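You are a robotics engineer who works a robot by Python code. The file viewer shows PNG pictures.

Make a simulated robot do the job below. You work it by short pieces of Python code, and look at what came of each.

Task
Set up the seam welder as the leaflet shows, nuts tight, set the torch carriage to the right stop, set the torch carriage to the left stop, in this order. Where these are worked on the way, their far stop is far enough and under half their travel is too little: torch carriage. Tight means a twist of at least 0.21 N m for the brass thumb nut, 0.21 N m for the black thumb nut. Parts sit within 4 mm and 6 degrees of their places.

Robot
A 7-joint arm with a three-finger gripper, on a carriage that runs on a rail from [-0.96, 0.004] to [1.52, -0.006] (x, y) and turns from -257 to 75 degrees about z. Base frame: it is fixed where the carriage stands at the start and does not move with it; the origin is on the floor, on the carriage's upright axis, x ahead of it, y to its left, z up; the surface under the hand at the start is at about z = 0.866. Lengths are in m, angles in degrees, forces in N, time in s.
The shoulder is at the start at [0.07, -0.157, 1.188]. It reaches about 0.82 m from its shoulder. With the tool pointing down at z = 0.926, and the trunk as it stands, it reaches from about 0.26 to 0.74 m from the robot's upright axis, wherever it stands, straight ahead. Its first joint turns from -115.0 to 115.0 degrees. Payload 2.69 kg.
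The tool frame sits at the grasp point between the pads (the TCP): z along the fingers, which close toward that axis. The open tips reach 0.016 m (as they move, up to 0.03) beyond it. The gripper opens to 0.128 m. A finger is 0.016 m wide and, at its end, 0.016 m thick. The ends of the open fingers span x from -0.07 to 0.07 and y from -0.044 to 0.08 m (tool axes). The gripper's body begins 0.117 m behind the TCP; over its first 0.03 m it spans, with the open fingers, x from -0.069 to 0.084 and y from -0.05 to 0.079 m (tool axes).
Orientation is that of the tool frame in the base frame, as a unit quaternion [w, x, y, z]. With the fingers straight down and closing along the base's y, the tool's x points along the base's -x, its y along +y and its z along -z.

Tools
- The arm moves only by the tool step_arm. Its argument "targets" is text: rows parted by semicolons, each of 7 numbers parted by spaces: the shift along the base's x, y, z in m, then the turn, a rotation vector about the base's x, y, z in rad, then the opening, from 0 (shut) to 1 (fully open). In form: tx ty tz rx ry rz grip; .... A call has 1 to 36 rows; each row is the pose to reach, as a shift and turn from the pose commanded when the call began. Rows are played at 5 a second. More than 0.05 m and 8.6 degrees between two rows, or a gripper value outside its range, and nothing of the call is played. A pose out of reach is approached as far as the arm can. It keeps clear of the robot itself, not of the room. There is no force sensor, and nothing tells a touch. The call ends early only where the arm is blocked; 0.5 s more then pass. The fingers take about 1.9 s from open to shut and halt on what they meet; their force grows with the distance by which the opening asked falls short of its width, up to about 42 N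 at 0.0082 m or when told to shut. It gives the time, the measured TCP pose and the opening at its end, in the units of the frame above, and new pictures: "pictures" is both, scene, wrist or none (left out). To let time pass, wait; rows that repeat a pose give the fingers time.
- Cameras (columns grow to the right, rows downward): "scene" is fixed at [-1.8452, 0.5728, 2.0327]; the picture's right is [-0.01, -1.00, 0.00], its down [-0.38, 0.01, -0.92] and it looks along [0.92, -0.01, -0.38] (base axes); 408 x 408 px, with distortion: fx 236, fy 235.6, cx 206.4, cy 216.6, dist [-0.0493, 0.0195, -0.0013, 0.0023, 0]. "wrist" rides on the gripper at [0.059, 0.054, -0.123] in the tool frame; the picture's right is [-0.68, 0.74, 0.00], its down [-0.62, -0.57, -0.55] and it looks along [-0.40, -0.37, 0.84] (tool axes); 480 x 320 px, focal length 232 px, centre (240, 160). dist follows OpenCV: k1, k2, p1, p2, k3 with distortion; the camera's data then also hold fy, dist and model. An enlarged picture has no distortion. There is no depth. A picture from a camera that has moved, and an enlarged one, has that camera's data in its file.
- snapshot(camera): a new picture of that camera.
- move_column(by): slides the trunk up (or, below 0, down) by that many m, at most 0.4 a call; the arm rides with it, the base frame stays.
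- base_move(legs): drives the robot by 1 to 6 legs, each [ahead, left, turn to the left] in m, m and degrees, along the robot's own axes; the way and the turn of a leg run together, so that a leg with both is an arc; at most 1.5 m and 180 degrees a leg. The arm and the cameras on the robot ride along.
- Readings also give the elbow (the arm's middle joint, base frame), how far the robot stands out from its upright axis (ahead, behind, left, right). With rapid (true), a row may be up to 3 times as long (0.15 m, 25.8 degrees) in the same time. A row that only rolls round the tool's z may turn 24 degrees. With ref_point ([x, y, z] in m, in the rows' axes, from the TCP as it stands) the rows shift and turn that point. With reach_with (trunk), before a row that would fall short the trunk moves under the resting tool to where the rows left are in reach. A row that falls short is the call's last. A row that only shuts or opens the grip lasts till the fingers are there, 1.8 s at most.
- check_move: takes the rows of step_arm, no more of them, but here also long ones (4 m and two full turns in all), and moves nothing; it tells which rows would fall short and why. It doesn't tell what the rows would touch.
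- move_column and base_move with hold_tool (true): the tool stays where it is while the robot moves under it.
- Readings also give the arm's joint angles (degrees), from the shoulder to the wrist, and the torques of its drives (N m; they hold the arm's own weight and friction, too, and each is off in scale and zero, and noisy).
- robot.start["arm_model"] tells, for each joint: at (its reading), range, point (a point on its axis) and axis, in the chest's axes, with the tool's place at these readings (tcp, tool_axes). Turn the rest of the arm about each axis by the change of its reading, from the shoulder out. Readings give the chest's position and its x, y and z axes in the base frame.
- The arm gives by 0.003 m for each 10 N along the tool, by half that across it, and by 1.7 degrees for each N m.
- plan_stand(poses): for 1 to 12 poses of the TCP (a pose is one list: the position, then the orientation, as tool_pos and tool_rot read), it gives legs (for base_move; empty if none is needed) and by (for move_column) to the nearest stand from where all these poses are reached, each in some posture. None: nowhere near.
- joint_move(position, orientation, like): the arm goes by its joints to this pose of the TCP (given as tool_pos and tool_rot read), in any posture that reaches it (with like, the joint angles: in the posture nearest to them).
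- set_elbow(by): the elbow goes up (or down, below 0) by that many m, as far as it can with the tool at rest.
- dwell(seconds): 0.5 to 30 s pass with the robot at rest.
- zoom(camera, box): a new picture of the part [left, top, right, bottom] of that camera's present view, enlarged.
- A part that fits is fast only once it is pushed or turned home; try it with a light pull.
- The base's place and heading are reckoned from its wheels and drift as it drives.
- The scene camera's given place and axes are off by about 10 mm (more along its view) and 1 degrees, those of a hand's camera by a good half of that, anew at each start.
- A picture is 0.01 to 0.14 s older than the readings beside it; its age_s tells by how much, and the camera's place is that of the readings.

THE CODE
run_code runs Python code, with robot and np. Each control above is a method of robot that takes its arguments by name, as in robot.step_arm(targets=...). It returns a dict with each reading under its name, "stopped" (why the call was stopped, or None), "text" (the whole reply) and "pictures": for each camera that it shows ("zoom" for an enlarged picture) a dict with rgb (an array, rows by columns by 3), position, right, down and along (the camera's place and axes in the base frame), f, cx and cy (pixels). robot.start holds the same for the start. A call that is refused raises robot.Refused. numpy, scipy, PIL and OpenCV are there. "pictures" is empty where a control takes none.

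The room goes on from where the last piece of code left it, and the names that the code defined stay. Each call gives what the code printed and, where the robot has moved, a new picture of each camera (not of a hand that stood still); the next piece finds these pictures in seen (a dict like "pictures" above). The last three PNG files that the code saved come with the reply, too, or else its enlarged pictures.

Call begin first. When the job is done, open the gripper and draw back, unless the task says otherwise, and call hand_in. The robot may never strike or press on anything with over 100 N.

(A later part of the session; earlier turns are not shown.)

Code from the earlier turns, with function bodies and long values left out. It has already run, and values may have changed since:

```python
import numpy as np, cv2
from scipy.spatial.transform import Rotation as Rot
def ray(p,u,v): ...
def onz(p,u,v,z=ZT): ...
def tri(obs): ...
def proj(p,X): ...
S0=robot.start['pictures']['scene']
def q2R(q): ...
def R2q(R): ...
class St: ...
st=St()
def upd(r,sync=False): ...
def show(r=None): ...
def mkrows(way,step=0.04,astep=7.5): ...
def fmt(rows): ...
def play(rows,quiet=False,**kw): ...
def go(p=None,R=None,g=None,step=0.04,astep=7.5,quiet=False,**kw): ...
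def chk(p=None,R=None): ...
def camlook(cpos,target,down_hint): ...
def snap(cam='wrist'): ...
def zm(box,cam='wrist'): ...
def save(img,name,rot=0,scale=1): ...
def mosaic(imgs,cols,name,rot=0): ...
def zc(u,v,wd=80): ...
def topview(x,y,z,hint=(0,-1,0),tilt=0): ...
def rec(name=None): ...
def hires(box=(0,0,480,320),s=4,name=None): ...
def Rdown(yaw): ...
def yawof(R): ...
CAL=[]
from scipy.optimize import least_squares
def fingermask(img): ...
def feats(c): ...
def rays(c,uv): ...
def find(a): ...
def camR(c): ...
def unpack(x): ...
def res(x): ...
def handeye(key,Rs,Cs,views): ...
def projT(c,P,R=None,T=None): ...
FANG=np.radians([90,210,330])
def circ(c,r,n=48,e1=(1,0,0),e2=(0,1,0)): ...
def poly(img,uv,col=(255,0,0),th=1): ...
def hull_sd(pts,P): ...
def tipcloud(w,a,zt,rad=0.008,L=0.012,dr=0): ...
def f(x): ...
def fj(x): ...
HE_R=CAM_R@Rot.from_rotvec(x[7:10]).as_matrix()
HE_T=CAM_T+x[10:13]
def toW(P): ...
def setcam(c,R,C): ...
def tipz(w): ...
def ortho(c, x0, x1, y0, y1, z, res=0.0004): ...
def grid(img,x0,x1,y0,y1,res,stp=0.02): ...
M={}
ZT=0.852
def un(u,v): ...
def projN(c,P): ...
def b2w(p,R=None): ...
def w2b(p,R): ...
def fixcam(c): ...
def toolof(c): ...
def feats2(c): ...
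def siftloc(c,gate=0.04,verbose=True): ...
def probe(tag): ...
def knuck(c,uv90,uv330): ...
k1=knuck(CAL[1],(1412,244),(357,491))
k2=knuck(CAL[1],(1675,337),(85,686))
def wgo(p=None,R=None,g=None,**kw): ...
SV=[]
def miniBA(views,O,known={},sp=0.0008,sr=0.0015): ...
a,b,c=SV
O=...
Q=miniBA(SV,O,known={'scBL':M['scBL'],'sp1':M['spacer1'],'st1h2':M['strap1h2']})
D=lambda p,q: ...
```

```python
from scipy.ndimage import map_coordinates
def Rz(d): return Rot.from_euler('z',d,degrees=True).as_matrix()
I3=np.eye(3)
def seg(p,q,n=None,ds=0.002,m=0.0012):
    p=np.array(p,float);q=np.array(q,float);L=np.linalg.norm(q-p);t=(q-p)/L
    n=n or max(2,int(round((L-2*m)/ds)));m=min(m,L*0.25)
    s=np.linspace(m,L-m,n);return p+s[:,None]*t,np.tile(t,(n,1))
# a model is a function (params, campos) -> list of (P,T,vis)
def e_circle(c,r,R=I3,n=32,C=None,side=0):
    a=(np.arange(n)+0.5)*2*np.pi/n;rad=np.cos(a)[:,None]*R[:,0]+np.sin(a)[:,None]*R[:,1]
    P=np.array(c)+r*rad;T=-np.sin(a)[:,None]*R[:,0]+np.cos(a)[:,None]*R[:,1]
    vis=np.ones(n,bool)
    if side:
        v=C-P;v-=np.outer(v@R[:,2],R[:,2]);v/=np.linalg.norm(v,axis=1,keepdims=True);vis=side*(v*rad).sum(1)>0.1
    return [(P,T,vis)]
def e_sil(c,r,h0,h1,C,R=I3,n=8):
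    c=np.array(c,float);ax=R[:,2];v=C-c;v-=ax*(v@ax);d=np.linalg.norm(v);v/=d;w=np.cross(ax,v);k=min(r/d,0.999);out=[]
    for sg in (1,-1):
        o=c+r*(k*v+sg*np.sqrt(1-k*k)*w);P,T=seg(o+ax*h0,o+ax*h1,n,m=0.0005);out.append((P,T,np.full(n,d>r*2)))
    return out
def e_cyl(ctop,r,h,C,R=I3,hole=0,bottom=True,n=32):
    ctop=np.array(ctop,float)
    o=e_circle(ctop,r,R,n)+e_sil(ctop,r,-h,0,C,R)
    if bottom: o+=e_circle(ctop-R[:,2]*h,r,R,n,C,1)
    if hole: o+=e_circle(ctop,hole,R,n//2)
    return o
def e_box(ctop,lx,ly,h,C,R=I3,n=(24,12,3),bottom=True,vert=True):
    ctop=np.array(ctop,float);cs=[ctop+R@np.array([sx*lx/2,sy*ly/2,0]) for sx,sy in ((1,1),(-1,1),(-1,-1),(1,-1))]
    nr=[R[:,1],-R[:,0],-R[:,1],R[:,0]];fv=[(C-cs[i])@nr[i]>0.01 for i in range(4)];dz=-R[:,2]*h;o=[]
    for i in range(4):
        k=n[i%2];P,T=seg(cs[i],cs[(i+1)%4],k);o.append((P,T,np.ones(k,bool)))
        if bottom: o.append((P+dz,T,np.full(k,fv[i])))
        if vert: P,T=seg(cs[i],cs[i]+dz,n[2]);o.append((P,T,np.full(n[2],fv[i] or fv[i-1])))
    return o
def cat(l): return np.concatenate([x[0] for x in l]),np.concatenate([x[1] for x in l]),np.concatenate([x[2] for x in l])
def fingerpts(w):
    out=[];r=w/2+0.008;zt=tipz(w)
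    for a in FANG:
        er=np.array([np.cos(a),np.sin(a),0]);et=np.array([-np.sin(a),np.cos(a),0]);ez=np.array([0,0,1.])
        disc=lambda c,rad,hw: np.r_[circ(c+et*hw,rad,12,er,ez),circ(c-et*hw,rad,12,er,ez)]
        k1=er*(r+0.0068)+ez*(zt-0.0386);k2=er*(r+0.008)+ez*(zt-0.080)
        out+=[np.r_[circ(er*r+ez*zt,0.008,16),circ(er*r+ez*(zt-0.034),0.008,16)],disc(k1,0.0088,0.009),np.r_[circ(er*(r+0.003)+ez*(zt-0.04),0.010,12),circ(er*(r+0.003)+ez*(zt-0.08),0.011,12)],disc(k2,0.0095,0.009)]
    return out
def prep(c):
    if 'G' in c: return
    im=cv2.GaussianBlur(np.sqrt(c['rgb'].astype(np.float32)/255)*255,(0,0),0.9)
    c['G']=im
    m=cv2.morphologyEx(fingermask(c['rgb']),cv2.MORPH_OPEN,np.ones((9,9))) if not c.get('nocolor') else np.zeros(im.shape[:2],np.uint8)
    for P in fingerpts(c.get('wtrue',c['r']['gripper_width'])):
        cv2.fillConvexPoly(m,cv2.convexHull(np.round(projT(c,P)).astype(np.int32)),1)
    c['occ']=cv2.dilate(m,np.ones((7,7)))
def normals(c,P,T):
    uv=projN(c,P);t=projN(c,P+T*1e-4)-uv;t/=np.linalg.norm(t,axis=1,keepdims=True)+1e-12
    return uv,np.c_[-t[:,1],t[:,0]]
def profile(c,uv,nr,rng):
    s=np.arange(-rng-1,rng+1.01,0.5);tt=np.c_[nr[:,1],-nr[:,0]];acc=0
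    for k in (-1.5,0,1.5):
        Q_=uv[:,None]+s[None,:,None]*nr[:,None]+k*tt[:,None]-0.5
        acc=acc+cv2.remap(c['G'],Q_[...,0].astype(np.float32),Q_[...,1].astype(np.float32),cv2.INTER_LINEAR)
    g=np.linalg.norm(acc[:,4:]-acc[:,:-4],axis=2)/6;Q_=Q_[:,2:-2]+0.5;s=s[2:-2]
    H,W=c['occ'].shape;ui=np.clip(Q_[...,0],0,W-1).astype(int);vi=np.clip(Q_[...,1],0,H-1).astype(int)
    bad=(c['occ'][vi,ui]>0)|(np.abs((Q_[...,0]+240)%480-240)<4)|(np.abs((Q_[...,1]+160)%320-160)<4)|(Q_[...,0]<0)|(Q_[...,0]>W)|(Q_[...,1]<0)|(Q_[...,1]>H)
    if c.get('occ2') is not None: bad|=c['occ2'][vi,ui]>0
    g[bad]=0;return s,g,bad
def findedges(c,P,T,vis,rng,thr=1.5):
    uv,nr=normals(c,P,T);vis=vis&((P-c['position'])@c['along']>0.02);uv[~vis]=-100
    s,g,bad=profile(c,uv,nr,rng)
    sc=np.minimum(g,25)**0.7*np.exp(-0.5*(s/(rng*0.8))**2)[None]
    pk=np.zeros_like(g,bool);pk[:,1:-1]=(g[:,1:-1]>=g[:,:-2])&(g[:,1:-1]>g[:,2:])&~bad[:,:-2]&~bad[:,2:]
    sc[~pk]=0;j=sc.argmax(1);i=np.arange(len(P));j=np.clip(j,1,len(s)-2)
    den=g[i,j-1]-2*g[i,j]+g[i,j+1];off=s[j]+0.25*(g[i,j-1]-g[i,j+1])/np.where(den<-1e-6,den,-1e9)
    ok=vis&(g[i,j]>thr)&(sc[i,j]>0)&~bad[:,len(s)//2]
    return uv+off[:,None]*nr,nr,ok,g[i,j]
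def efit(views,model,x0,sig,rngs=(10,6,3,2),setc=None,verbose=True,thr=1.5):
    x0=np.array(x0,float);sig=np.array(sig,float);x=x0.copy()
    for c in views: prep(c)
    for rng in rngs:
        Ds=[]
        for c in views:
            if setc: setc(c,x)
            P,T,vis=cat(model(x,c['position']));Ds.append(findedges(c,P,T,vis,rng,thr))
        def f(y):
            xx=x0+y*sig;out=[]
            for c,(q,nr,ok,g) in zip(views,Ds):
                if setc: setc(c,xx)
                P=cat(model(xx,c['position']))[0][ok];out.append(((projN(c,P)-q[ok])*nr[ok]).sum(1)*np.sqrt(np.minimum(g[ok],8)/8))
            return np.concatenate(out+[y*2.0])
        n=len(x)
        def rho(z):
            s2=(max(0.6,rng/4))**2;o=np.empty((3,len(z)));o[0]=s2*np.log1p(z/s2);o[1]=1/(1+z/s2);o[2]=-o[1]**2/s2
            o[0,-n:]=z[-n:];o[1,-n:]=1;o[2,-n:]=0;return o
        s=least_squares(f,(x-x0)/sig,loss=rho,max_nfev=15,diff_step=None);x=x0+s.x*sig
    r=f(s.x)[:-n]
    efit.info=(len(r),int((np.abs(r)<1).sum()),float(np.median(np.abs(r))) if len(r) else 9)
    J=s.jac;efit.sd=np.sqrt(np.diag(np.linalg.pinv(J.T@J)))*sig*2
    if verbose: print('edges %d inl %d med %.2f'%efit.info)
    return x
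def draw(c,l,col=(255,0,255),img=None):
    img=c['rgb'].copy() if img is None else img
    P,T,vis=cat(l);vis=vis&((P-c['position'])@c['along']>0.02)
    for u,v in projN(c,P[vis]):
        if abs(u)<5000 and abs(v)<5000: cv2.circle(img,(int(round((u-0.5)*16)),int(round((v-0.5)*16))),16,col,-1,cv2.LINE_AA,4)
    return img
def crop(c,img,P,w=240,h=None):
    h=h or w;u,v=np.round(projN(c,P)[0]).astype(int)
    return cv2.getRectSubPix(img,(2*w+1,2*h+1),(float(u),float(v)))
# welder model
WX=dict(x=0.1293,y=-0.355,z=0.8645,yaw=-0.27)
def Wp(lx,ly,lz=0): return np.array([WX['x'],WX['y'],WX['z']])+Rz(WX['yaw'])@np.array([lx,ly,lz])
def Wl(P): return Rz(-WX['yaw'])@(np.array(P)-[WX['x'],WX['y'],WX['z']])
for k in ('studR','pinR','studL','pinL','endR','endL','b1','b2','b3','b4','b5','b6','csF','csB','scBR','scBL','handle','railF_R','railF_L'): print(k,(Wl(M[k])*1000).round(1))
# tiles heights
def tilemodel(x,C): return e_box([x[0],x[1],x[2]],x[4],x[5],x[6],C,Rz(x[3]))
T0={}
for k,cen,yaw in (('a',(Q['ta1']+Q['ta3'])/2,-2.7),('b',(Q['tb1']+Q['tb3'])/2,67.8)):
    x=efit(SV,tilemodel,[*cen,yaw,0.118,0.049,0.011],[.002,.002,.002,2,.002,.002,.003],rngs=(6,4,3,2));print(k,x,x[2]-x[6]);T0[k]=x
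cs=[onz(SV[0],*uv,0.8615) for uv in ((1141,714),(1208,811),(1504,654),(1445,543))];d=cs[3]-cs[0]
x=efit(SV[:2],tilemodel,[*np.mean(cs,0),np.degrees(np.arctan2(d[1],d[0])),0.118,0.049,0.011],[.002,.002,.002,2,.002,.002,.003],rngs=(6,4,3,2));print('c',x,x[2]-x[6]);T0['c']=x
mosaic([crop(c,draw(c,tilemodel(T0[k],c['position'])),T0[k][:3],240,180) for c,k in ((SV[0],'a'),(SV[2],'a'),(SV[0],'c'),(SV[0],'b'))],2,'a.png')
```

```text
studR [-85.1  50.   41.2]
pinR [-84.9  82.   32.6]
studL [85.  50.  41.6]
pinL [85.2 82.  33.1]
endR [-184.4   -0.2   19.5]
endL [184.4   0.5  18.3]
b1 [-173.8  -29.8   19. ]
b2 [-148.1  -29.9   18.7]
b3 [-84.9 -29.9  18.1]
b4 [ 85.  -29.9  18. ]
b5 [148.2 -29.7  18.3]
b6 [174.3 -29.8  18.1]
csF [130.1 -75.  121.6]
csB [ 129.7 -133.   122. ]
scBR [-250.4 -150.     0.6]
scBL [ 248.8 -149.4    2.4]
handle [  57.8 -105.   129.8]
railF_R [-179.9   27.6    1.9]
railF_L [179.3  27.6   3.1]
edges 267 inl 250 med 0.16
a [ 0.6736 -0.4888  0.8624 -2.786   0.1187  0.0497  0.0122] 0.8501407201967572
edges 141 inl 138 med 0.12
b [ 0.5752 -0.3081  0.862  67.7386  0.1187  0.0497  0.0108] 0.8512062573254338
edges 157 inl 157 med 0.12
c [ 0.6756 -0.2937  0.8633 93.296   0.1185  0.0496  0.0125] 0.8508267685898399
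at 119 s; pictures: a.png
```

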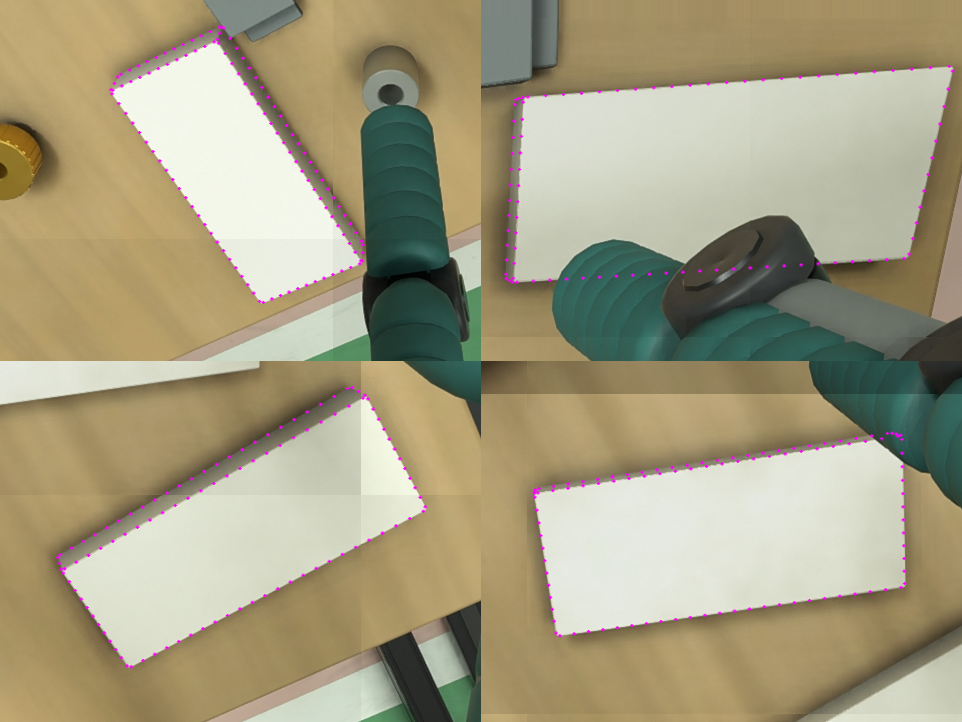

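```python
ZT=0.8505
PINS={'studR':(-0.085,0.050,0.0415),'pinR':(-0.085,0.082,0.033),'studL':(0.085,0.050,0.0415),'pinL':(0.085,0.082,0.033),'endR':(-0.1845,0,0.0183),'endL':(0.1845,0,0.0183)}
for i,xx in enumerate((-0.174,-0.148,-0.085,0.085,0.148,0.174)): PINS['b%d'%(i+1)]=(xx,-0.0298,0.0183)
l1=Wl(onz(CAL[6],1161,123,0.8647));l2=Wl(onz(CAL[6],1140,168,0.8647));print(l1,l2,Wl(onz(CAL[1],1188,19,0.8647)))
print('guide',Wl(onz(CAL[1],800,526,0.8845)),Wl(onz(CAL[1],800,591,0.8845)),Wl(tri([(SV[1],541,903),(SV[2],352,128),(SV[0],393,130)])[0]),Wl(tri([(SV[1],576,961),(SV[2],388,234),(SV[0],327,186)])[0]))
print('plate',Wl(onz(SV[1],303,351,0.8645)),Wl(onz(SV[1],674,995,0.8645)),Wl(onz(SV[2],513,358,0.8645)))
img=ortho(CAL[1],0.1,0.34,-0.42,-0.24,0.8645,0.00025);save(grid(img,0.1,0.34,-0.42,-0.24,0.00025),'a.png')
```

```text
[-0.0551  0.1025  0.0002] [-0.0547  0.083   0.0002] [0.0551 0.083  0.0002]
guide [-0.0893 -0.0926  0.02  ] [-0.0915 -0.121   0.02  ] [ 0.2474 -0.0913  0.0252] [ 0.2471 -0.118   0.0248]
plate [0.2575 0.109  0.    ] [ 0.2582 -0.1585  0.    ] [ 0.2584 -0.159   0.    ]
at 119 s; pictures: a.png
```

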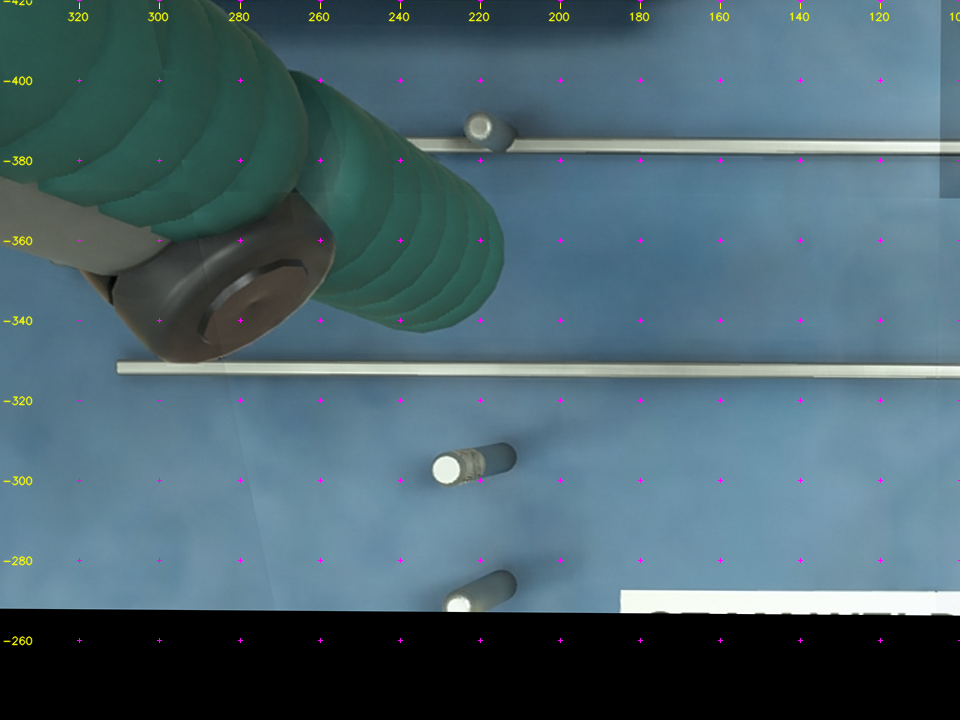

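```python
WP=dict(x=0.1293,y=-0.355,z=0.8645,yaw=-0.27,ry=0.0277,rw=0.003,rh=0.003,rl=0.359,rb=0.004,rp=0.0035,rs=0.0037,lw=0.110,ly=0.0928,lh=0.0195,pw=0.519,py0=-0.160,py1=0.110,gy=-0.105,gw=0.028,gh=0.025,rc=0.0037)
HID=set()
def wmodel(C,p=None):
    p=p or WP;R=Rz(p['yaw']);o0=np.array([p['x'],p['y'],p['z']]);W=lambda a,b,c=0:o0+R@np.array([a,b,c]);o=[]
    for k,(a,b,h) in PINS.items():
        if k in HID: continue
        r=p['rs'] if 'stud' in k else p['rp'] if 'pin' in k else p['rb']
        lo=0.001 if 'tiles' not in HID or 'stud' in k or 'pin' in k else 0.001
        o+=e_sil(W(a,b),r,lo,h-0.005 if 'stud' not in k else h-0.002,C,n=10)
    for sg,nm in ((1,'railF'),(-1,'railB')):
        if nm not in HID: o+=e_box(W(0,sg*p['ry'],p['rh']),p['rl'],p['rw'],p['rh'],C,R,(50,2,2),bottom=False,vert=False)
    o+=e_box(W(0,p['ly'],0.0002),p['lw'],p['lh'],0,C,R,(24,8,2),bottom=False,vert=False)
    o+=e_box(W(0,(p['py0']+p['py1'])/2,-0.0004),p['pw'],p['py1']-p['py0'],0.014,C,R,(60,40,2),bottom=False,vert=False)
    for sg in (1,-1):
        P,T=seg(W(-0.21,p['gy']+sg*p['gw']/2,p['gh']),W(0.01,p['gy']+sg*p['gw']/2,p['gh']),30);o.append((P,T,np.ones(30,bool)))
    for yy in (-0.075,-0.133):
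        if 'cs' not in HID: o+=e_sil(W(0.130,yy),p['rc'],0.05,0.119,C,n=12)
    return o
ks=list(WP)
sig=[0.001 if k!='yaw' else 0.2 for k in ks];sig[2]=0.0003
x=efit(CAL,lambda x,C:wmodel(C,dict(zip(ks,x))),[WP[k] for k in ks],sig,rngs=(4,3,2))
print({k:round(v*(1 if k=='yaw' else 1000),2) for k,v in zip(ks,x)})
WP=dict(zip(ks,x));WX={k:WP[k] for k in WX}
c=CAL[1];img=draw(c,wmodel(c['position']));save(img[:720,400:1600],'a.png')
```

```text
edges 4019 inl 3867 med 0.21
{'x': np.float64(129.18), 'y': np.float64(-355.14), 'z': np.float64(864.06), 'yaw': np.float64(-0.25), 'ry': np.float64(27.76), 'rw': np.float64(2.81), 'rh': np.float64(3.71), 'rl': np.float64(358.59), 'rb': np.float64(3.99), 'rp': np.float64(3.91), 'rs': np.float64(3.8), 'lw': np.float64(110.17), 'ly': np.float64(93.05), 'lh': np.float64(20.2), 'pw': np.float64(518.71), 'py0': np.float64(-159.58), 'py1': np.float64(109.5), 'gy': np.float64(-104.75), 'gw': np.float64(27.73), 'gh': np.float64(24.94), 'rc': np.float64(3.72)}
at 119 s; pictures: a.png
```

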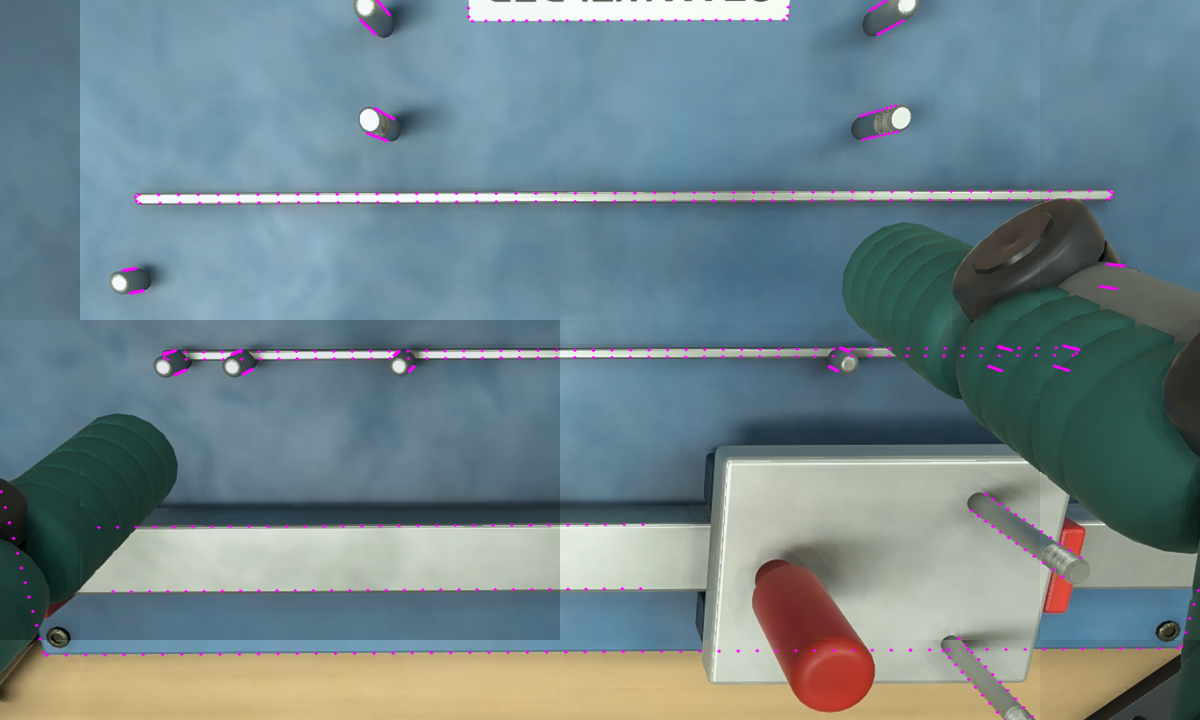

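```python
PLACED={}   # name -> point cloud (world) for occlusion
st.held=None # point cloud in tool frame
st.bias=np.zeros(3)
def boxpts(ctop,lx,ly,h,R=I3): return np.array([np.array(ctop)+R@np.array([a*lx/2,b*ly/2,-k*h]) for a in (1,-1) for b in (1,-1) for k in (0,1)])
def cylpts(ctop,r,h,R=I3): return np.r_[circ(ctop,r,16,R[:,0],R[:,1]),circ(np.array(ctop)-R[:,2]*h,r,16,R[:,0],R[:,1])]
def occmask(c,held=True,placed=True,skip=()):
    m=np.zeros(c['rgb'].shape[:2],np.uint8)
    if held and st.held is not None: cv2.fillConvexPoly(m,cv2.convexHull(np.round(projT(c,st.held)).astype(np.int32)),1)
    if placed:
        for k,P in PLACED.items():
            if k in skip or ((P-c['position'])@c['along']).min()<0.02: continue
            cv2.fillConvexPoly(m,cv2.convexHull(np.round(np.clip(projN(c,P),-2e4,2e4)).astype(np.int32)),1)
    return cv2.dilate(m,np.ones((5,5)))
EXTRA={}  # name -> function(C) edges of things usable for localisation
def fullmodel(C):
    o=wmodel(C)
    for f in EXTRA.values(): o+=f(C)
    return o
def gridsearch(c,l,rng=0.003,zr=0.001,stp=0.0004):
    prep(c);P,T,vis=cat(l);vis=vis&((P-c['position'])@c['along']>0.02);P=P[vis];T=T[vis]
    uv,nr=normals(c,P,T);H,W=c['occ'].shape;ins=(uv[:,0]>0)&(uv[:,0]<W)&(uv[:,1]>0)&(uv[:,1]<H);P,uv,nr=P[ins],uv[ins],nr[ins]
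    J=np.stack([((projN(c,P+e*1e-4)-uv)*nr).sum(1)/1e-4 for e in I3],1)
    R_=min(80,int(np.abs(J).max()*rng*1.5)+2);s,g,bad=profile(c,uv,nr,R_);g=np.minimum(g,12)
    g=cv2.GaussianBlur(g,(7,1),1.5)
    ax=np.arange(-rng,rng+1e-9,stp);az=np.arange(-zr,zr+1e-9,stp) if zr else [0]
    D_=np.array([(a,b,z) for a in ax for b in ax for z in az]);idx=np.clip(np.round((D_@J.T-s[0])*2).astype(int),0,len(s)-1)
    sc=g[np.arange(len(P))[None],idx].sum(1);return D_[sc.argmax()]
def loc(c=None,model=None,verbose=True,rng=0.003):
    if c is None: c=hires(s=4)
    model=model or fullmodel
    fixcam(c);c['occ2']=occmask(c)
    c['position']=c['position']-gridsearch(c,model(c['position']),rng,0.0016)
    c['occ2']=occmask(c)
    R0=camR(c);pm,Rm=b2w(*c['meas']);p0,_=toolof(c)
    def setc(c,x):
        R=Rot.from_rotvec(x[3:]).as_matrix()@Rm;setcam(c,R@HE_R,x[:3]+R@HE_T)
    x=efit([c],lambda x,C:model(C),np.r_[p0,0,0,0],[0.001]*3+[0.002]*3,rngs=(5,3,2),setc=setc,verbose=False)
    setc(c,x);p,R=toolof(c);pc,Rc=b2w(*c['cmd']);c['tool']=(p,R)
    if verbose: print('loc',efit.info[:2],'%.2f'%efit.info[2],'p',(p*1000).round(1),'v-m',((p-pm)*1000).round(1),(x[3:]*57.3).round(2),'v-c',((p-pc)*1000).round(1),(Rot.from_matrix(R@Rc.T).as_rotvec()*57.3).round(2),'sd',(efit.sd[:3]*1000).round(2))
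    return c
def G(w): return float(np.clip(w/0.128,0,1))
def cur(): return b2w(st.p,st.R)
def meas(): return b2w(st.mp,st.mR)
def shift(d,**kw):
    p,R=cur();kw.setdefault('quiet',True);return wgo(p+np.array(d),R,**kw)
def settle(p,R=None,tol=0.0012,n=3,**kw):
    wgo(p,R,quiet=True,**kw)
    for i in range(n):
        e=np.array(p)-meas()[0]
        if np.abs(e).max()<tol: break
        shift(np.clip(e*0.7,-0.003,0.003))
    print('settle meas',(meas()[0]*1000).round(1),'err',((meas()[0]-p)*1000).round(1),'cmd-p',((cur()[0]-p)*1000).round(1),'q',st.r['joint angles'])
def grip(w):
    go(g=G(w),quiet=True);upd(robot.dwell(seconds=0.5));print('grip asked %.1f reads %.1f'%(w*1000,st.r['gripper_width']*1000))
def travel(p,R,z,g=None):
    p0,R0=cur();way=[]
    if p0[2]<z-1e-4: way.append((np.r_[p0[:2],z],R0))
    way.append((np.r_[p[:2],max(z,p[2])],R))
    rows=mkrows([(*w2b(a,b),g) for a,b in way])
    for i in range(0,len(rows),36):
        t=robot.check_move(targets=fmt(rows[i:i+36]))['text']
        if 'every row' not in t: print('CHECK',t);raise RuntimeError('reach')
        play(rows[i:i+36],True)
    if p[2]<z-1e-4: wgo(p,R,quiet=True)
    show()
def fingers_world(p,R,w): return [np.array(p)+R@np.array([(w/2+0.008)*np.cos(a),(w/2+0.008)*np.sin(a),tipz(w)]) for a in FANG]
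def drawfingers(c,p,R,w,img,col=(0,255,255)):
    for f in fingers_world(p,R,w): poly(img,projN(c,circ(f,0.008)),col,1)
    return img
# tile grasp: part long axis at yaw a ; two fingers on the part's +y side
def plate_grasp(cen,a,width,zt,along=0):
    r=(width+0.016)/1.5;w=2*(r-0.008);p=np.array([cen[0],cen[1],0])+Rz(a)@np.array([along,r/4,0]);p[2]=zt+tipz(w)
    return p,Rdown(a-60),w
x=T0['a'];pg,Rg_,wg=plate_grasp(x,x[3],0.0497,ZT+0.0055,0.015);print(pg,wg)
img=SV[1]['rgb'].copy()
for w_ in (wg,wg+0.014): drawfingers(SV[1],pg,Rg_,w_,img)
save(crop(SV[1],img,x[:3],320,240),'a.png')
travel(pg+[0,0,0.05],Rg_,1.0,G(wg+0.014))
```

```text
[ 0.6891 -0.4786  0.8842] 0.07160000000000001
t 121.8 pos [0.6864, -0.4799, 0.9331] err [-0.0027 -0.0013 -0.0011] [0.5 0.1 0.3] w 0.086 q [-13.1, -24.3, 38.7, 116.4, -7.2, 29.2, 2.6] stop None
at 122 s; pictures: scene, wrist, a.png
```

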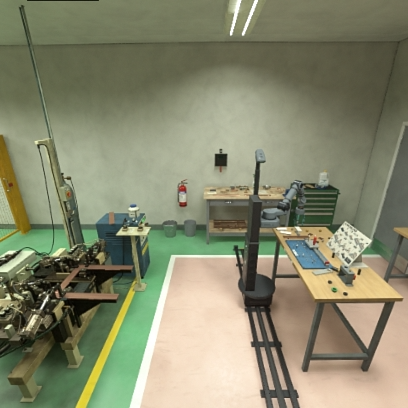

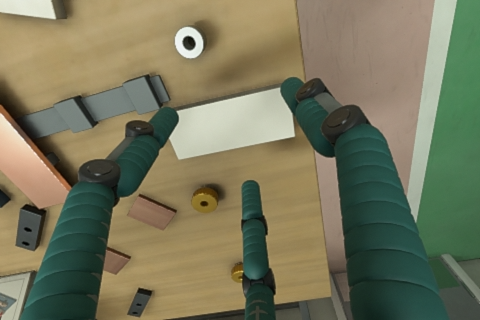

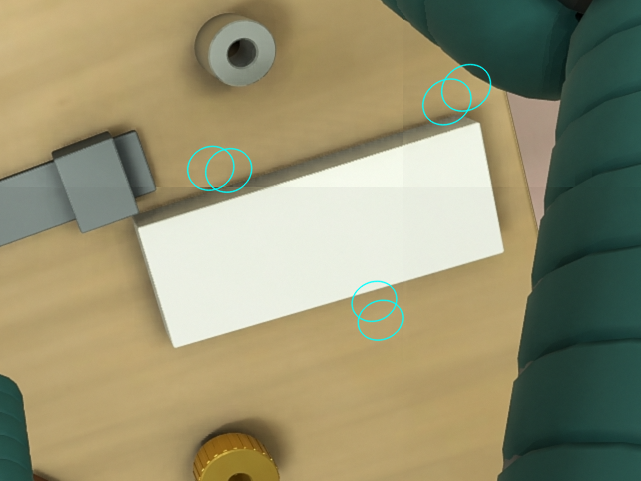

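```python
TILE=(0.1187,0.0497,0.012)
def fit_flat(c,x0,dims,ztop,holes=(),hr=0,zfree=0.0006,verbose=True):
    def mod(x,C):
        R=Rz(x[3]);o=e_box(x[:3],*dims,C,R)
        for h in holes: o+=e_circle(x[:3]+R@np.array([h[0],0,0]),h[1],n=20)
        return o
    x=np.r_[x0[0],x0[1],ztop,x0[3]]
    x[:3]+=gridsearch(c,mod(x,c['position']),0.004,0)
    x=efit([c],mod,x,[.002,.002,zfree,2],rngs=(8,4,2),verbose=False)
    if verbose: print('fit',efit.info,(x[:3]*1000).round(1),round(x[3],2))
    c['img']=draw(c,mod(x,c['position']),img=c.get('img'));return x
def view(box=(0,0,480,320)):
    upd(robot.dwell(seconds=0.5));return fixcam(hires(box,4))
c=view((120,0,360,240));x=fit_flat(c,T0['a'],TILE,ZT+0.012)
pg,Rg_,wg=plate_grasp(x,x[3],0.0497,ZT+0.0055,0.014)
settle(pg,Rg_,step=0.015)
c=view((120,0,360,240));x=fit_flat(c,x,TILE,ZT+0.012,zfree=0.002)
save(c['img'][100:700],'a.png')
```

```text
fit (68, 67, 0.2452233858076992) [ 675.6 -488.9  862. ] -2.87
settle meas [ 689.5 -479.6  886. ] err [-0.7 -1.   1.8] cmd-p [ 1.1  3.4 -9. ] q [-14.6, -24.2, 46.2, 118.8, -11.7, 14.6, 15.4]
fit (7, 7, 0.3982415364867885) [ 675.6 -485.2  862.5] -2.76
at 126 s; pictures: scene, wrist, a.png
```

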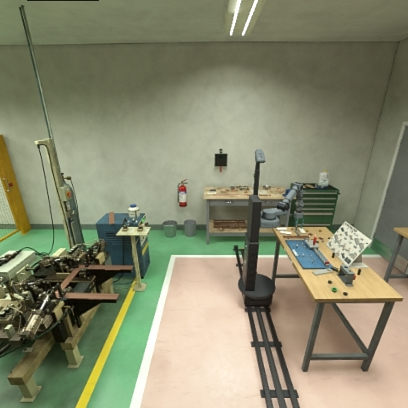

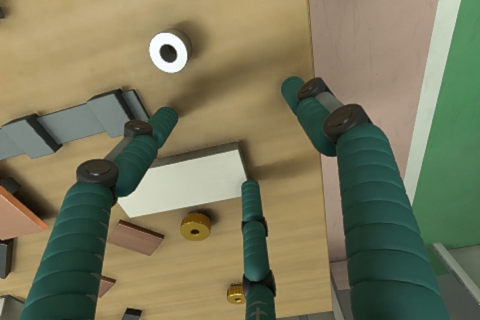

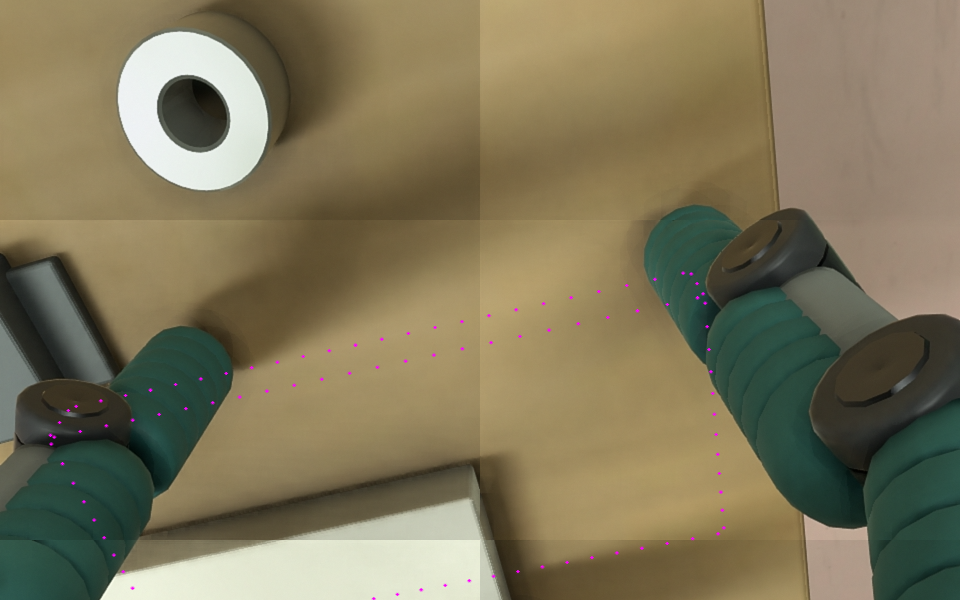

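```python
print(st.r['text']);show()
c=fixcam(hires(s=4));save(cv2.resize(c['rgb'],(1200,800),interpolation=cv2.INTER_AREA),'a.png')
def sz(P=None,h=18,name='b.png',sc=2):
    P=st.mp if P is None else P
    u,v=proj(S0,P);z=zm([u-h,v-h,u+h,v+h],'scene')
    if name: save(z,name,0,sc)
    return z
sz(h=30)
```

```text
time: 126.0
tool_pos: [0.6897, -0.4795, 0.886]
tool_rot: [0.015, 0.516, 0.856, -0.022]
gripper_width: 0.088
joint angles: [-14.7, -24.2, 46.2, 118.8, -11.8, 14.7, 15.4]
joint torques: [-4.21, -2.89, -2.63, 0.52, 0.69, 0.3, -0.23]
elbow: [0.633, -0.3947, 1.3808]
trunk travel left (down, up): [-0.825, 0.165]
robot x, y, heading: [0.4472, -0.0049, -89.8]
stands out: [0.545, 0.219, 1.287, 1.615]
chest position: [0.4418, 0.0004, 1.2083]
chest axes: [[0.0032, -1.0, 0.0021], [1.0, 0.0032, 0.002], [-0.002, 0.0021, 1.0]]
t 126.0 pos [0.6897, -0.4795, 0.886] err [-0.0015 -0.0043  0.0108] [-3.  -0.2  0.7] w 0.088 q [-14.7, -24.2, 46.2, 118.8, -11.8, 14.7, 15.4] stop None
at 126 s; pictures: a.png, b.png
```

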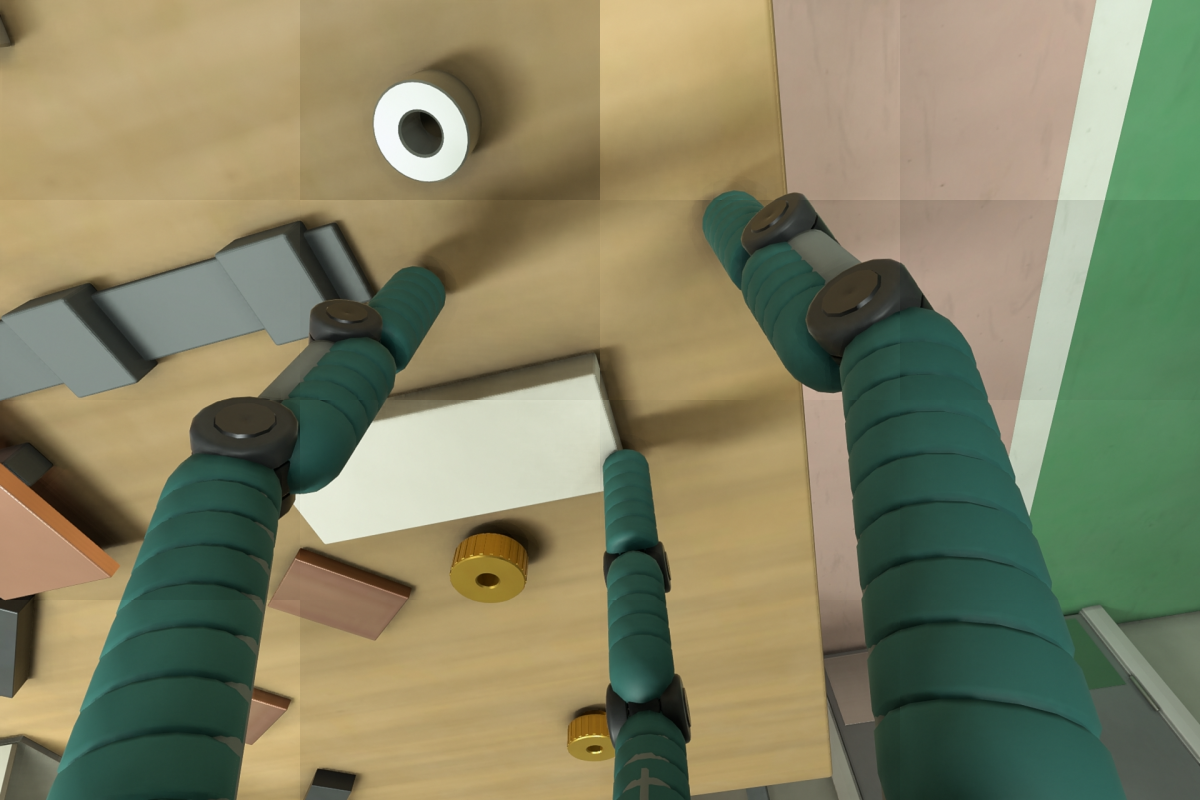

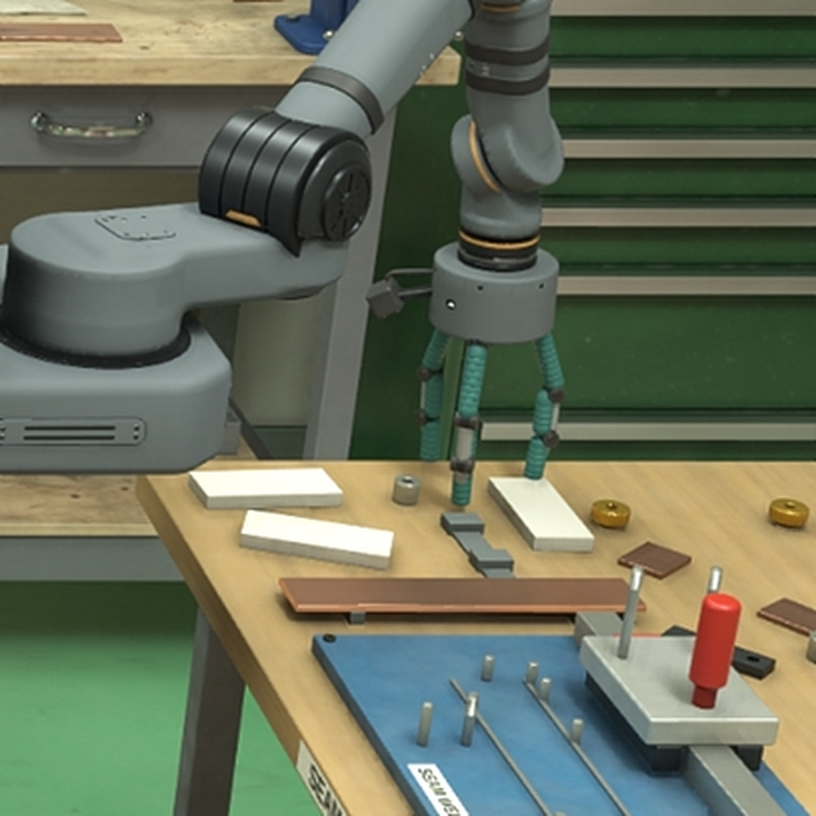

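```python
wgo([0.690,-0.479,0.96],step=0.02)
c=view()
u=[(c,)]
xs=onz(c,*np.array([0,0]),0.8625)
save(cv2.resize(c['rgb'],(1200,800),interpolation=cv2.INTER_AREA),'a.png')
for k in ('brass1','brass2','sp2','t11','t14','ta1','ta2','ta3','ta4'): print(k,(projN(c,Q[k])[0]/1.6).round())
print(st.r['joint torques'])
```

```text
t 127.4 pos [0.6888, -0.4779, 0.96] err [-0.0012  0.0011  0.    ] [ 0.  -0.   0.2] w 0.0859 q [-13.7, -24.3, 34.2, 116.3, -8.8, 34.4, 2.1] stop None
brass1 [510. 475.]
brass2 [597. 654.]
sp2 [476. 107.]
t11 [358. 460.]
t14 [444. 499.]
ta1 [411. 268.]
ta2 [698. 202.]
ta3 [714. 317.]
ta4 [453. 371.]
[-0.16, 0.18, -11.72, -3.59, -0.02, -0.11, 0.07]
at 128 s; pictures: scene, wrist, a.png
```

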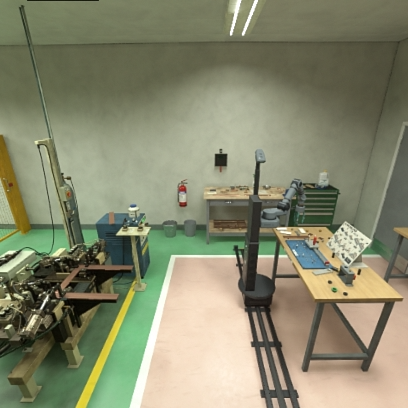

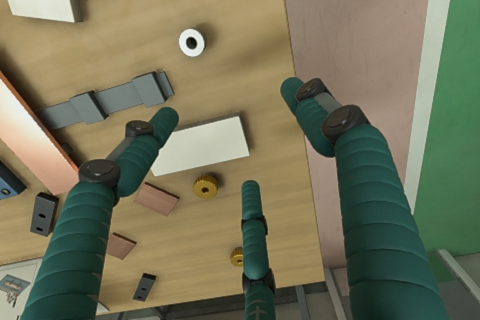

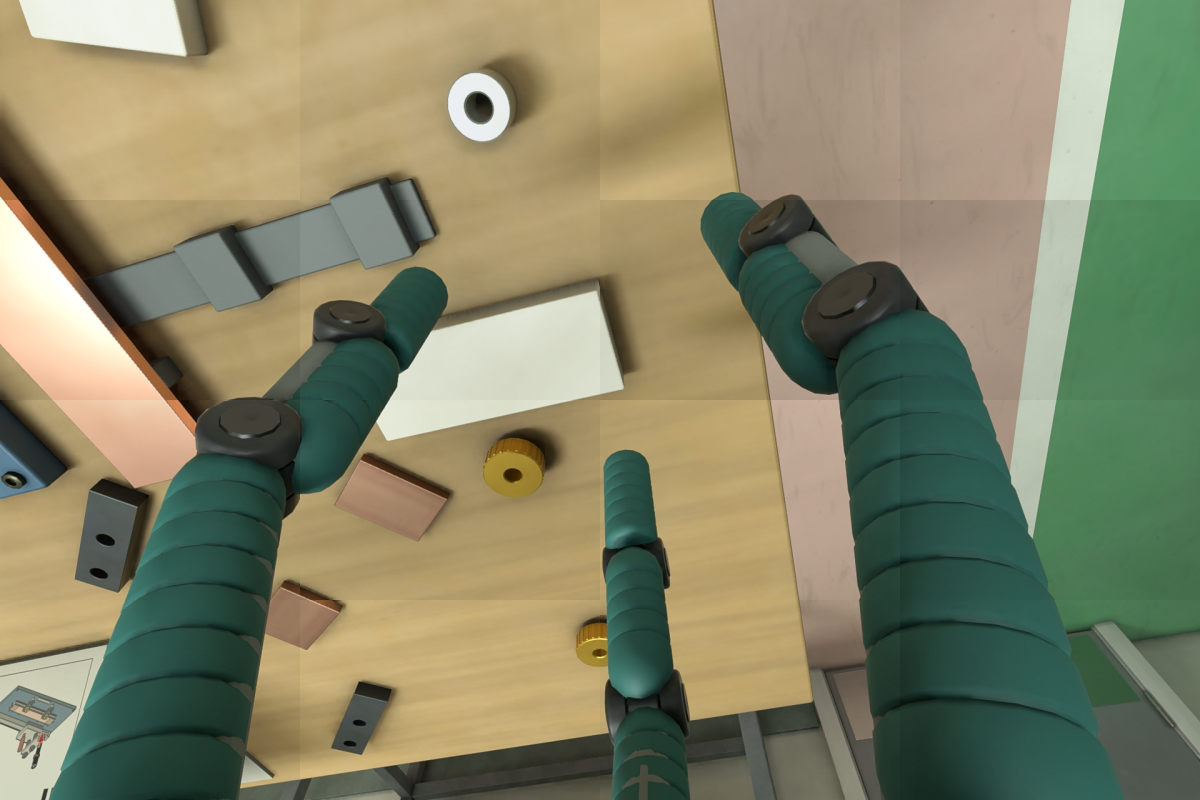

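```python
cs=[onz(c,*(np.array(uv)*1.6),0.8625) for uv in ((598,290),(624,389),(388,439))];d=cs[1]-cs[2]
x=fit_flat(c,[*((cs[0]+cs[2])/2),np.degrees(np.arctan2(d[1],d[0]))],TILE,ZT+0.012)
print('moved',(x[:2]-T0['a'][:2])*1000,x[3]-T0['a'][3])
def settle(p,R=None,tol=0.0012,n=2,**kw):
    wgo(p,R,quiet=True,**kw)
    for i in range(n):
        e=np.array(p)-meas()[0]
        if np.abs(e).max()<tol: break
        if e[2]<-0.003: print('BLOCKED? z err',e[2]);break
        shift(np.clip(e*0.7,-0.002,0.002))
    print('settle meas',(meas()[0]*1000).round(1),'err',((meas()[0]-p)*1000).round(1),'cmd-p',((cur()[0]-p)*1000).round(1),'q',st.r['joint angles'],'tq',st.r['joint torques'])
pg,Rg_,wg=plate_grasp(x,x[3],0.0497,ZT+0.0055,0.013)
img=c['img']
for w_ in (wg,wg+0.018): drawfingers(c,pg,Rg_,w_,img)
save(crop(c,img,x[:3],400,300),'a.png');print(pg)
```

```text
fit (72, 69, 0.21376459423042793) [ 627.1 -514.4  862.3] -1.39
moved [-46.5318 -25.574 ] 1.3948620180792757
[ 0.6403 -0.5038  0.8842]
at 128 s; pictures: a.png
```

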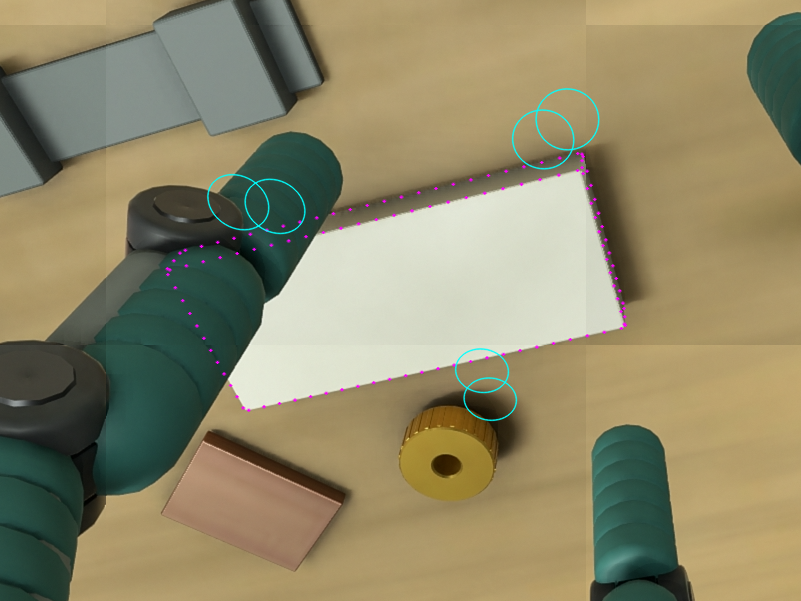

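```python
wo=wg+0.018
pg,Rg_,wg=plate_grasp(x,x[3],0.0497,ZT+0.0055,0.015)
off=Rz(x[3])@np.array([0,0.00225,0])
wgo(pg+off+[0,0,0.06],Rg_,G(wo))
settle(pg+off+[0,0,0.012],Rg_,step=0.015)
c=view((120,0,360,240));x=fit_flat(c,x,TILE,ZT+0.012)
save(drawfingers(c,*meas(),wo,c['img'])[200:800],'a.png')
```

```text
t 128.7 pos [0.6408, -0.5006, 0.9415] err [-0.0016  0.001  -0.0027] [0.1 0.1 0.1] w 0.0892 q [-8.3, -23.0, 36.6, 117.5, -7.6, 30.1, -4.9] stop None
settle meas [ 641.9 -500.4  895.3] err [-0.5  1.2 -0.9] cmd-p [0. 0. 0.] q [-8.3, -23.0, 44.9, 117.0, -5.6, 21.1, -2.1] tq [0.09, 0.29, -12.47, -2.09, 0.09, -0.12, 0.13]
fit (74, 73, 0.22421872046248137) [ 628.2 -513.9  861.9] -1.27
at 130 s; pictures: scene, wrist, a.png
```

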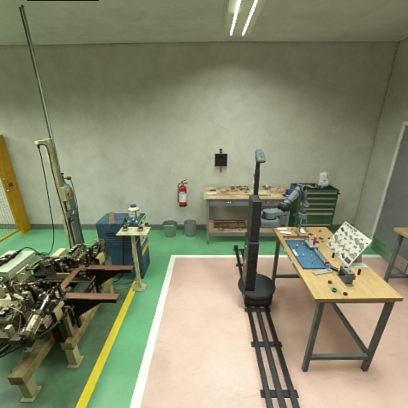

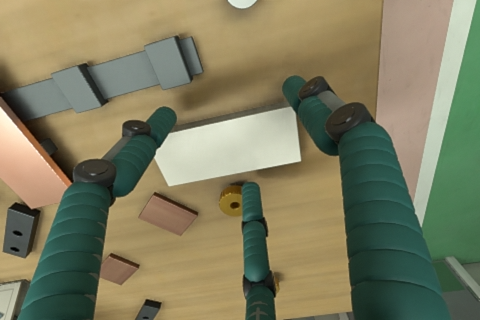

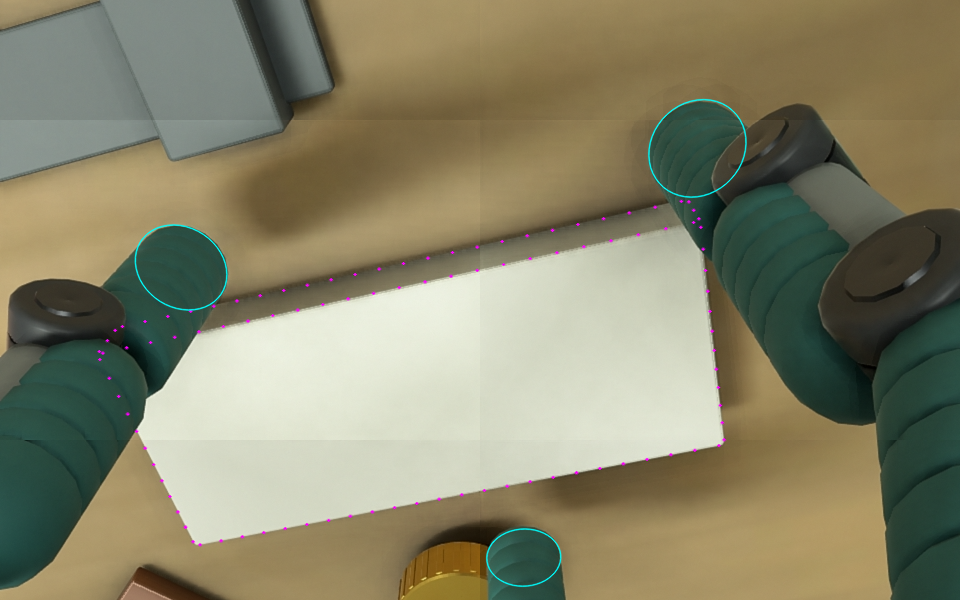

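```python
pg,Rg_,wg=plate_grasp(x,x[3],0.0497,ZT+0.0055,0.015)
settle(pg+off,Rg_,step=0.005)
c=view((120,0,360,240));x=fit_flat(c,x,TILE,ZT+0.012)
if efit.info[1]>50:
    wgo(pg,Rg_,G(wg+0.006),quiet=True)
    grip(wg-0.006)
    c=view((120,0,360,240));x=fit_flat(c,x,TILE,ZT+0.012,zfree=0.002);show()
save(drawfingers(c,*meas(),st.r['gripper_width'],c['img'])[200:800],'a.png')
```

```text
settle meas [ 642.8 -500.8  885.1] err [-0.7  0.2  0.9] cmd-p [0. 0. 0.] q [-8.4, -23.0, 47.0, 116.4, -5.2, 19.3, -1.5] tq [-0.12, 0.39, -12.78, -2.37, -0.03, -0.09, 0.16]
fit (77, 76, 0.11645496723658944) [ 627.4 -513.9  862.7] -1.24
grip asked 65.6 reads 70.9
fit (47, 46, 0.1379890691228778) [ 628.6 -515.   861.6] -1.37
t 134.5 pos [0.6426, -0.5049, 0.8837] err [-0.0008 -0.0016 -0.0005] [-0.   0.2 -0.1] w 0.0709 q [-8.3, -22.9, 47.1, 115.9, -5.3, 19.8, -2.0] stop None
at 135 s; pictures: scene, wrist, a.png
```

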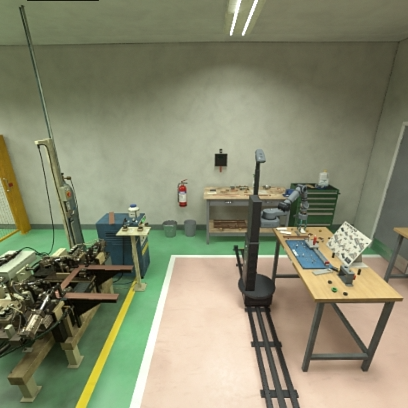

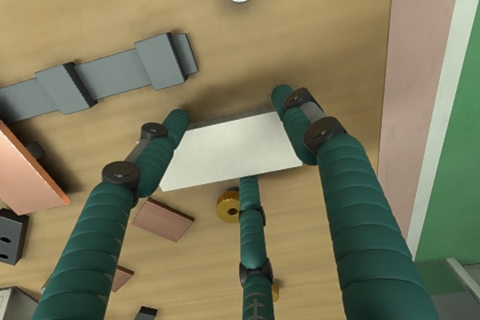

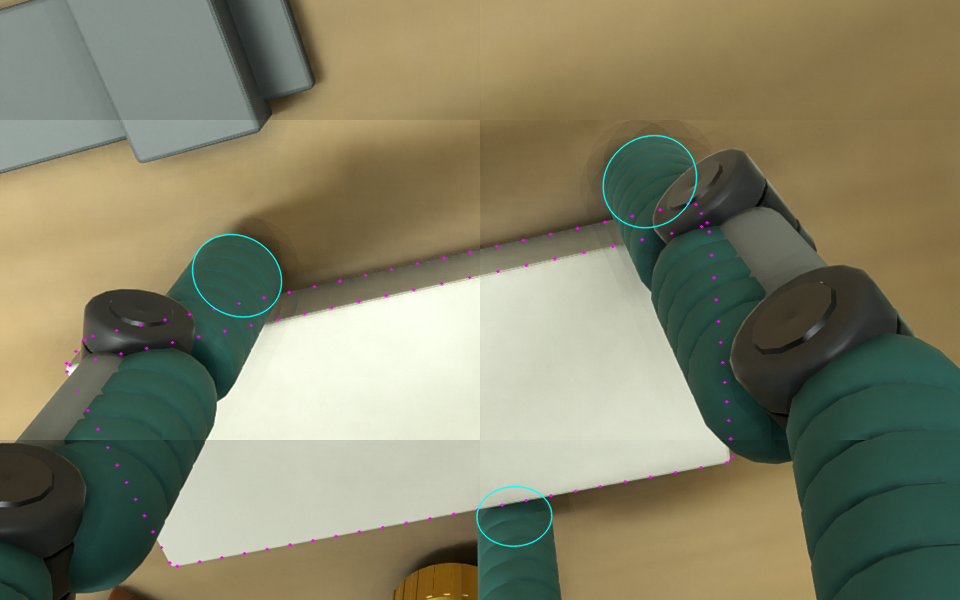

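```python
def inhand(c,shape,pt,Rt,sig=(0.001,0.001,0.0007,0.01,0.01,0.02),gs=0.002,rngs=(6,3,2),verbose=True):
    p,R=toolof(c);c['occ2']=None
    def mod(x,C):
        return shape(p+R@x[:3],R@Rot.from_rotvec(x[3:]).as_matrix()@Rt,C)
    x=np.r_[pt,0,0,0]
    if gs: x[:3]+=R.T@gridsearch(c,mod(x,c['position']),gs,0,0.00025)
    x=efit([c],mod,x,sig,rngs=rngs,verbose=False)
    Rn=Rot.from_rotvec(x[3:]).as_matrix()@Rt
    if verbose: print('inhand',efit.info[:2],'%.2f'%efit.info[2],'pt',(x[:3]*1000).round(2),'d',((x[:3]-pt)*1000).round(2),'drot',(x[3:]*57.3).round(2),'tilt',np.degrees(Rn[:2,2]).round(2))
    c['img']=draw(c,mod(x,c['position']),img=c.get('img'));return x[:3],Rn
def boxshape(dims,holes=()):
    def f(p,R,C):
        o=e_box(p,*dims,C,R)
        for h in holes: o+=e_circle(p+R@np.array([h[0],0,0]),h[1],R,n=24)
        return o
    return f
def rel(c,pw,Rw):
    p,R=toolof(c);return R.T@(np.array(pw)-p),R.T@Rw
def toolfor(pw,Rw):
    R=Rw@st.Rt.T;return np.array(pw)-R@st.pt,R
def partof(c):
    p,R=toolof(c);return p+R@st.pt,R@st.Rt
def ypr(R): return np.round([np.degrees(np.arctan2(R[1,0],R[0,0])),np.degrees(R[0,2]),np.degrees(R[1,2])],2)
st.pt,st.Rt=rel(c,x[:3],Rz(x[3]))
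shift([0,0,0.03],step=0.01)
c=view((120,0,360,240));st.pt,st.Rt=inhand(c,boxshape(TILE),st.pt,st.Rt);st.held=boxpts(st.pt,*TILE,st.Rt)
print(st.r['gripper_width'])
RW=Rz(WX['yaw'])
tgt=Wp(-0.1200,0.0002,0.012)
p,R=toolfor(tgt+[0,0,0.05],RW)
travel(p,R,1.06)
c=loc(view());st.pt,st.Rt=inhand(c,boxshape(TILE),st.pt,st.Rt)
pp,RR=partof(c);print((Wl(pp)*1000).round(1),ypr(RR))
save(draw(c,fullmodel(c['position']),(255,255,0),c['img'])[:900,300:1700],'a.png')
```

```text
inhand (47, 46) 0.26 pt [ -2.11 -17.09  22.1 ] d [ 0.09 -0.03 -0.09] drot [-0.1   0.27 -0.1 ] tilt [-0.23 -0.26]
0.0709
t 141.9 pos [0.0235, -0.3448, 0.945] err [ 0.0005 -0.0008 -0.0031] [0.3 0.  0.1] w 0.0702 q [61.8, -7.7, 38.2, 112.4, -8.8, 33.8, -92.1] stop None
loc (184, 152) 0.31 p [  22.9 -343.5  946.5] v-m [-0.9  1.2  1. ] [0.   0.01 0.  ] v-c [-0.1  0.4 -1.6] [0.3  0.06 0.06] sd [0.15 0.13 0.16]
inhand (47, 47) 0.13 pt [ -2.01 -16.95  21.86] d [ 0.1   0.13 -0.25] drot [-0.04 -0.07 -0.03] tilt [-0.17 -0.3 ]
[-120.     0.9   60.6] [-0.16 -0.01 -0.26]
at 142 s; pictures: scene, wrist, a.png
```

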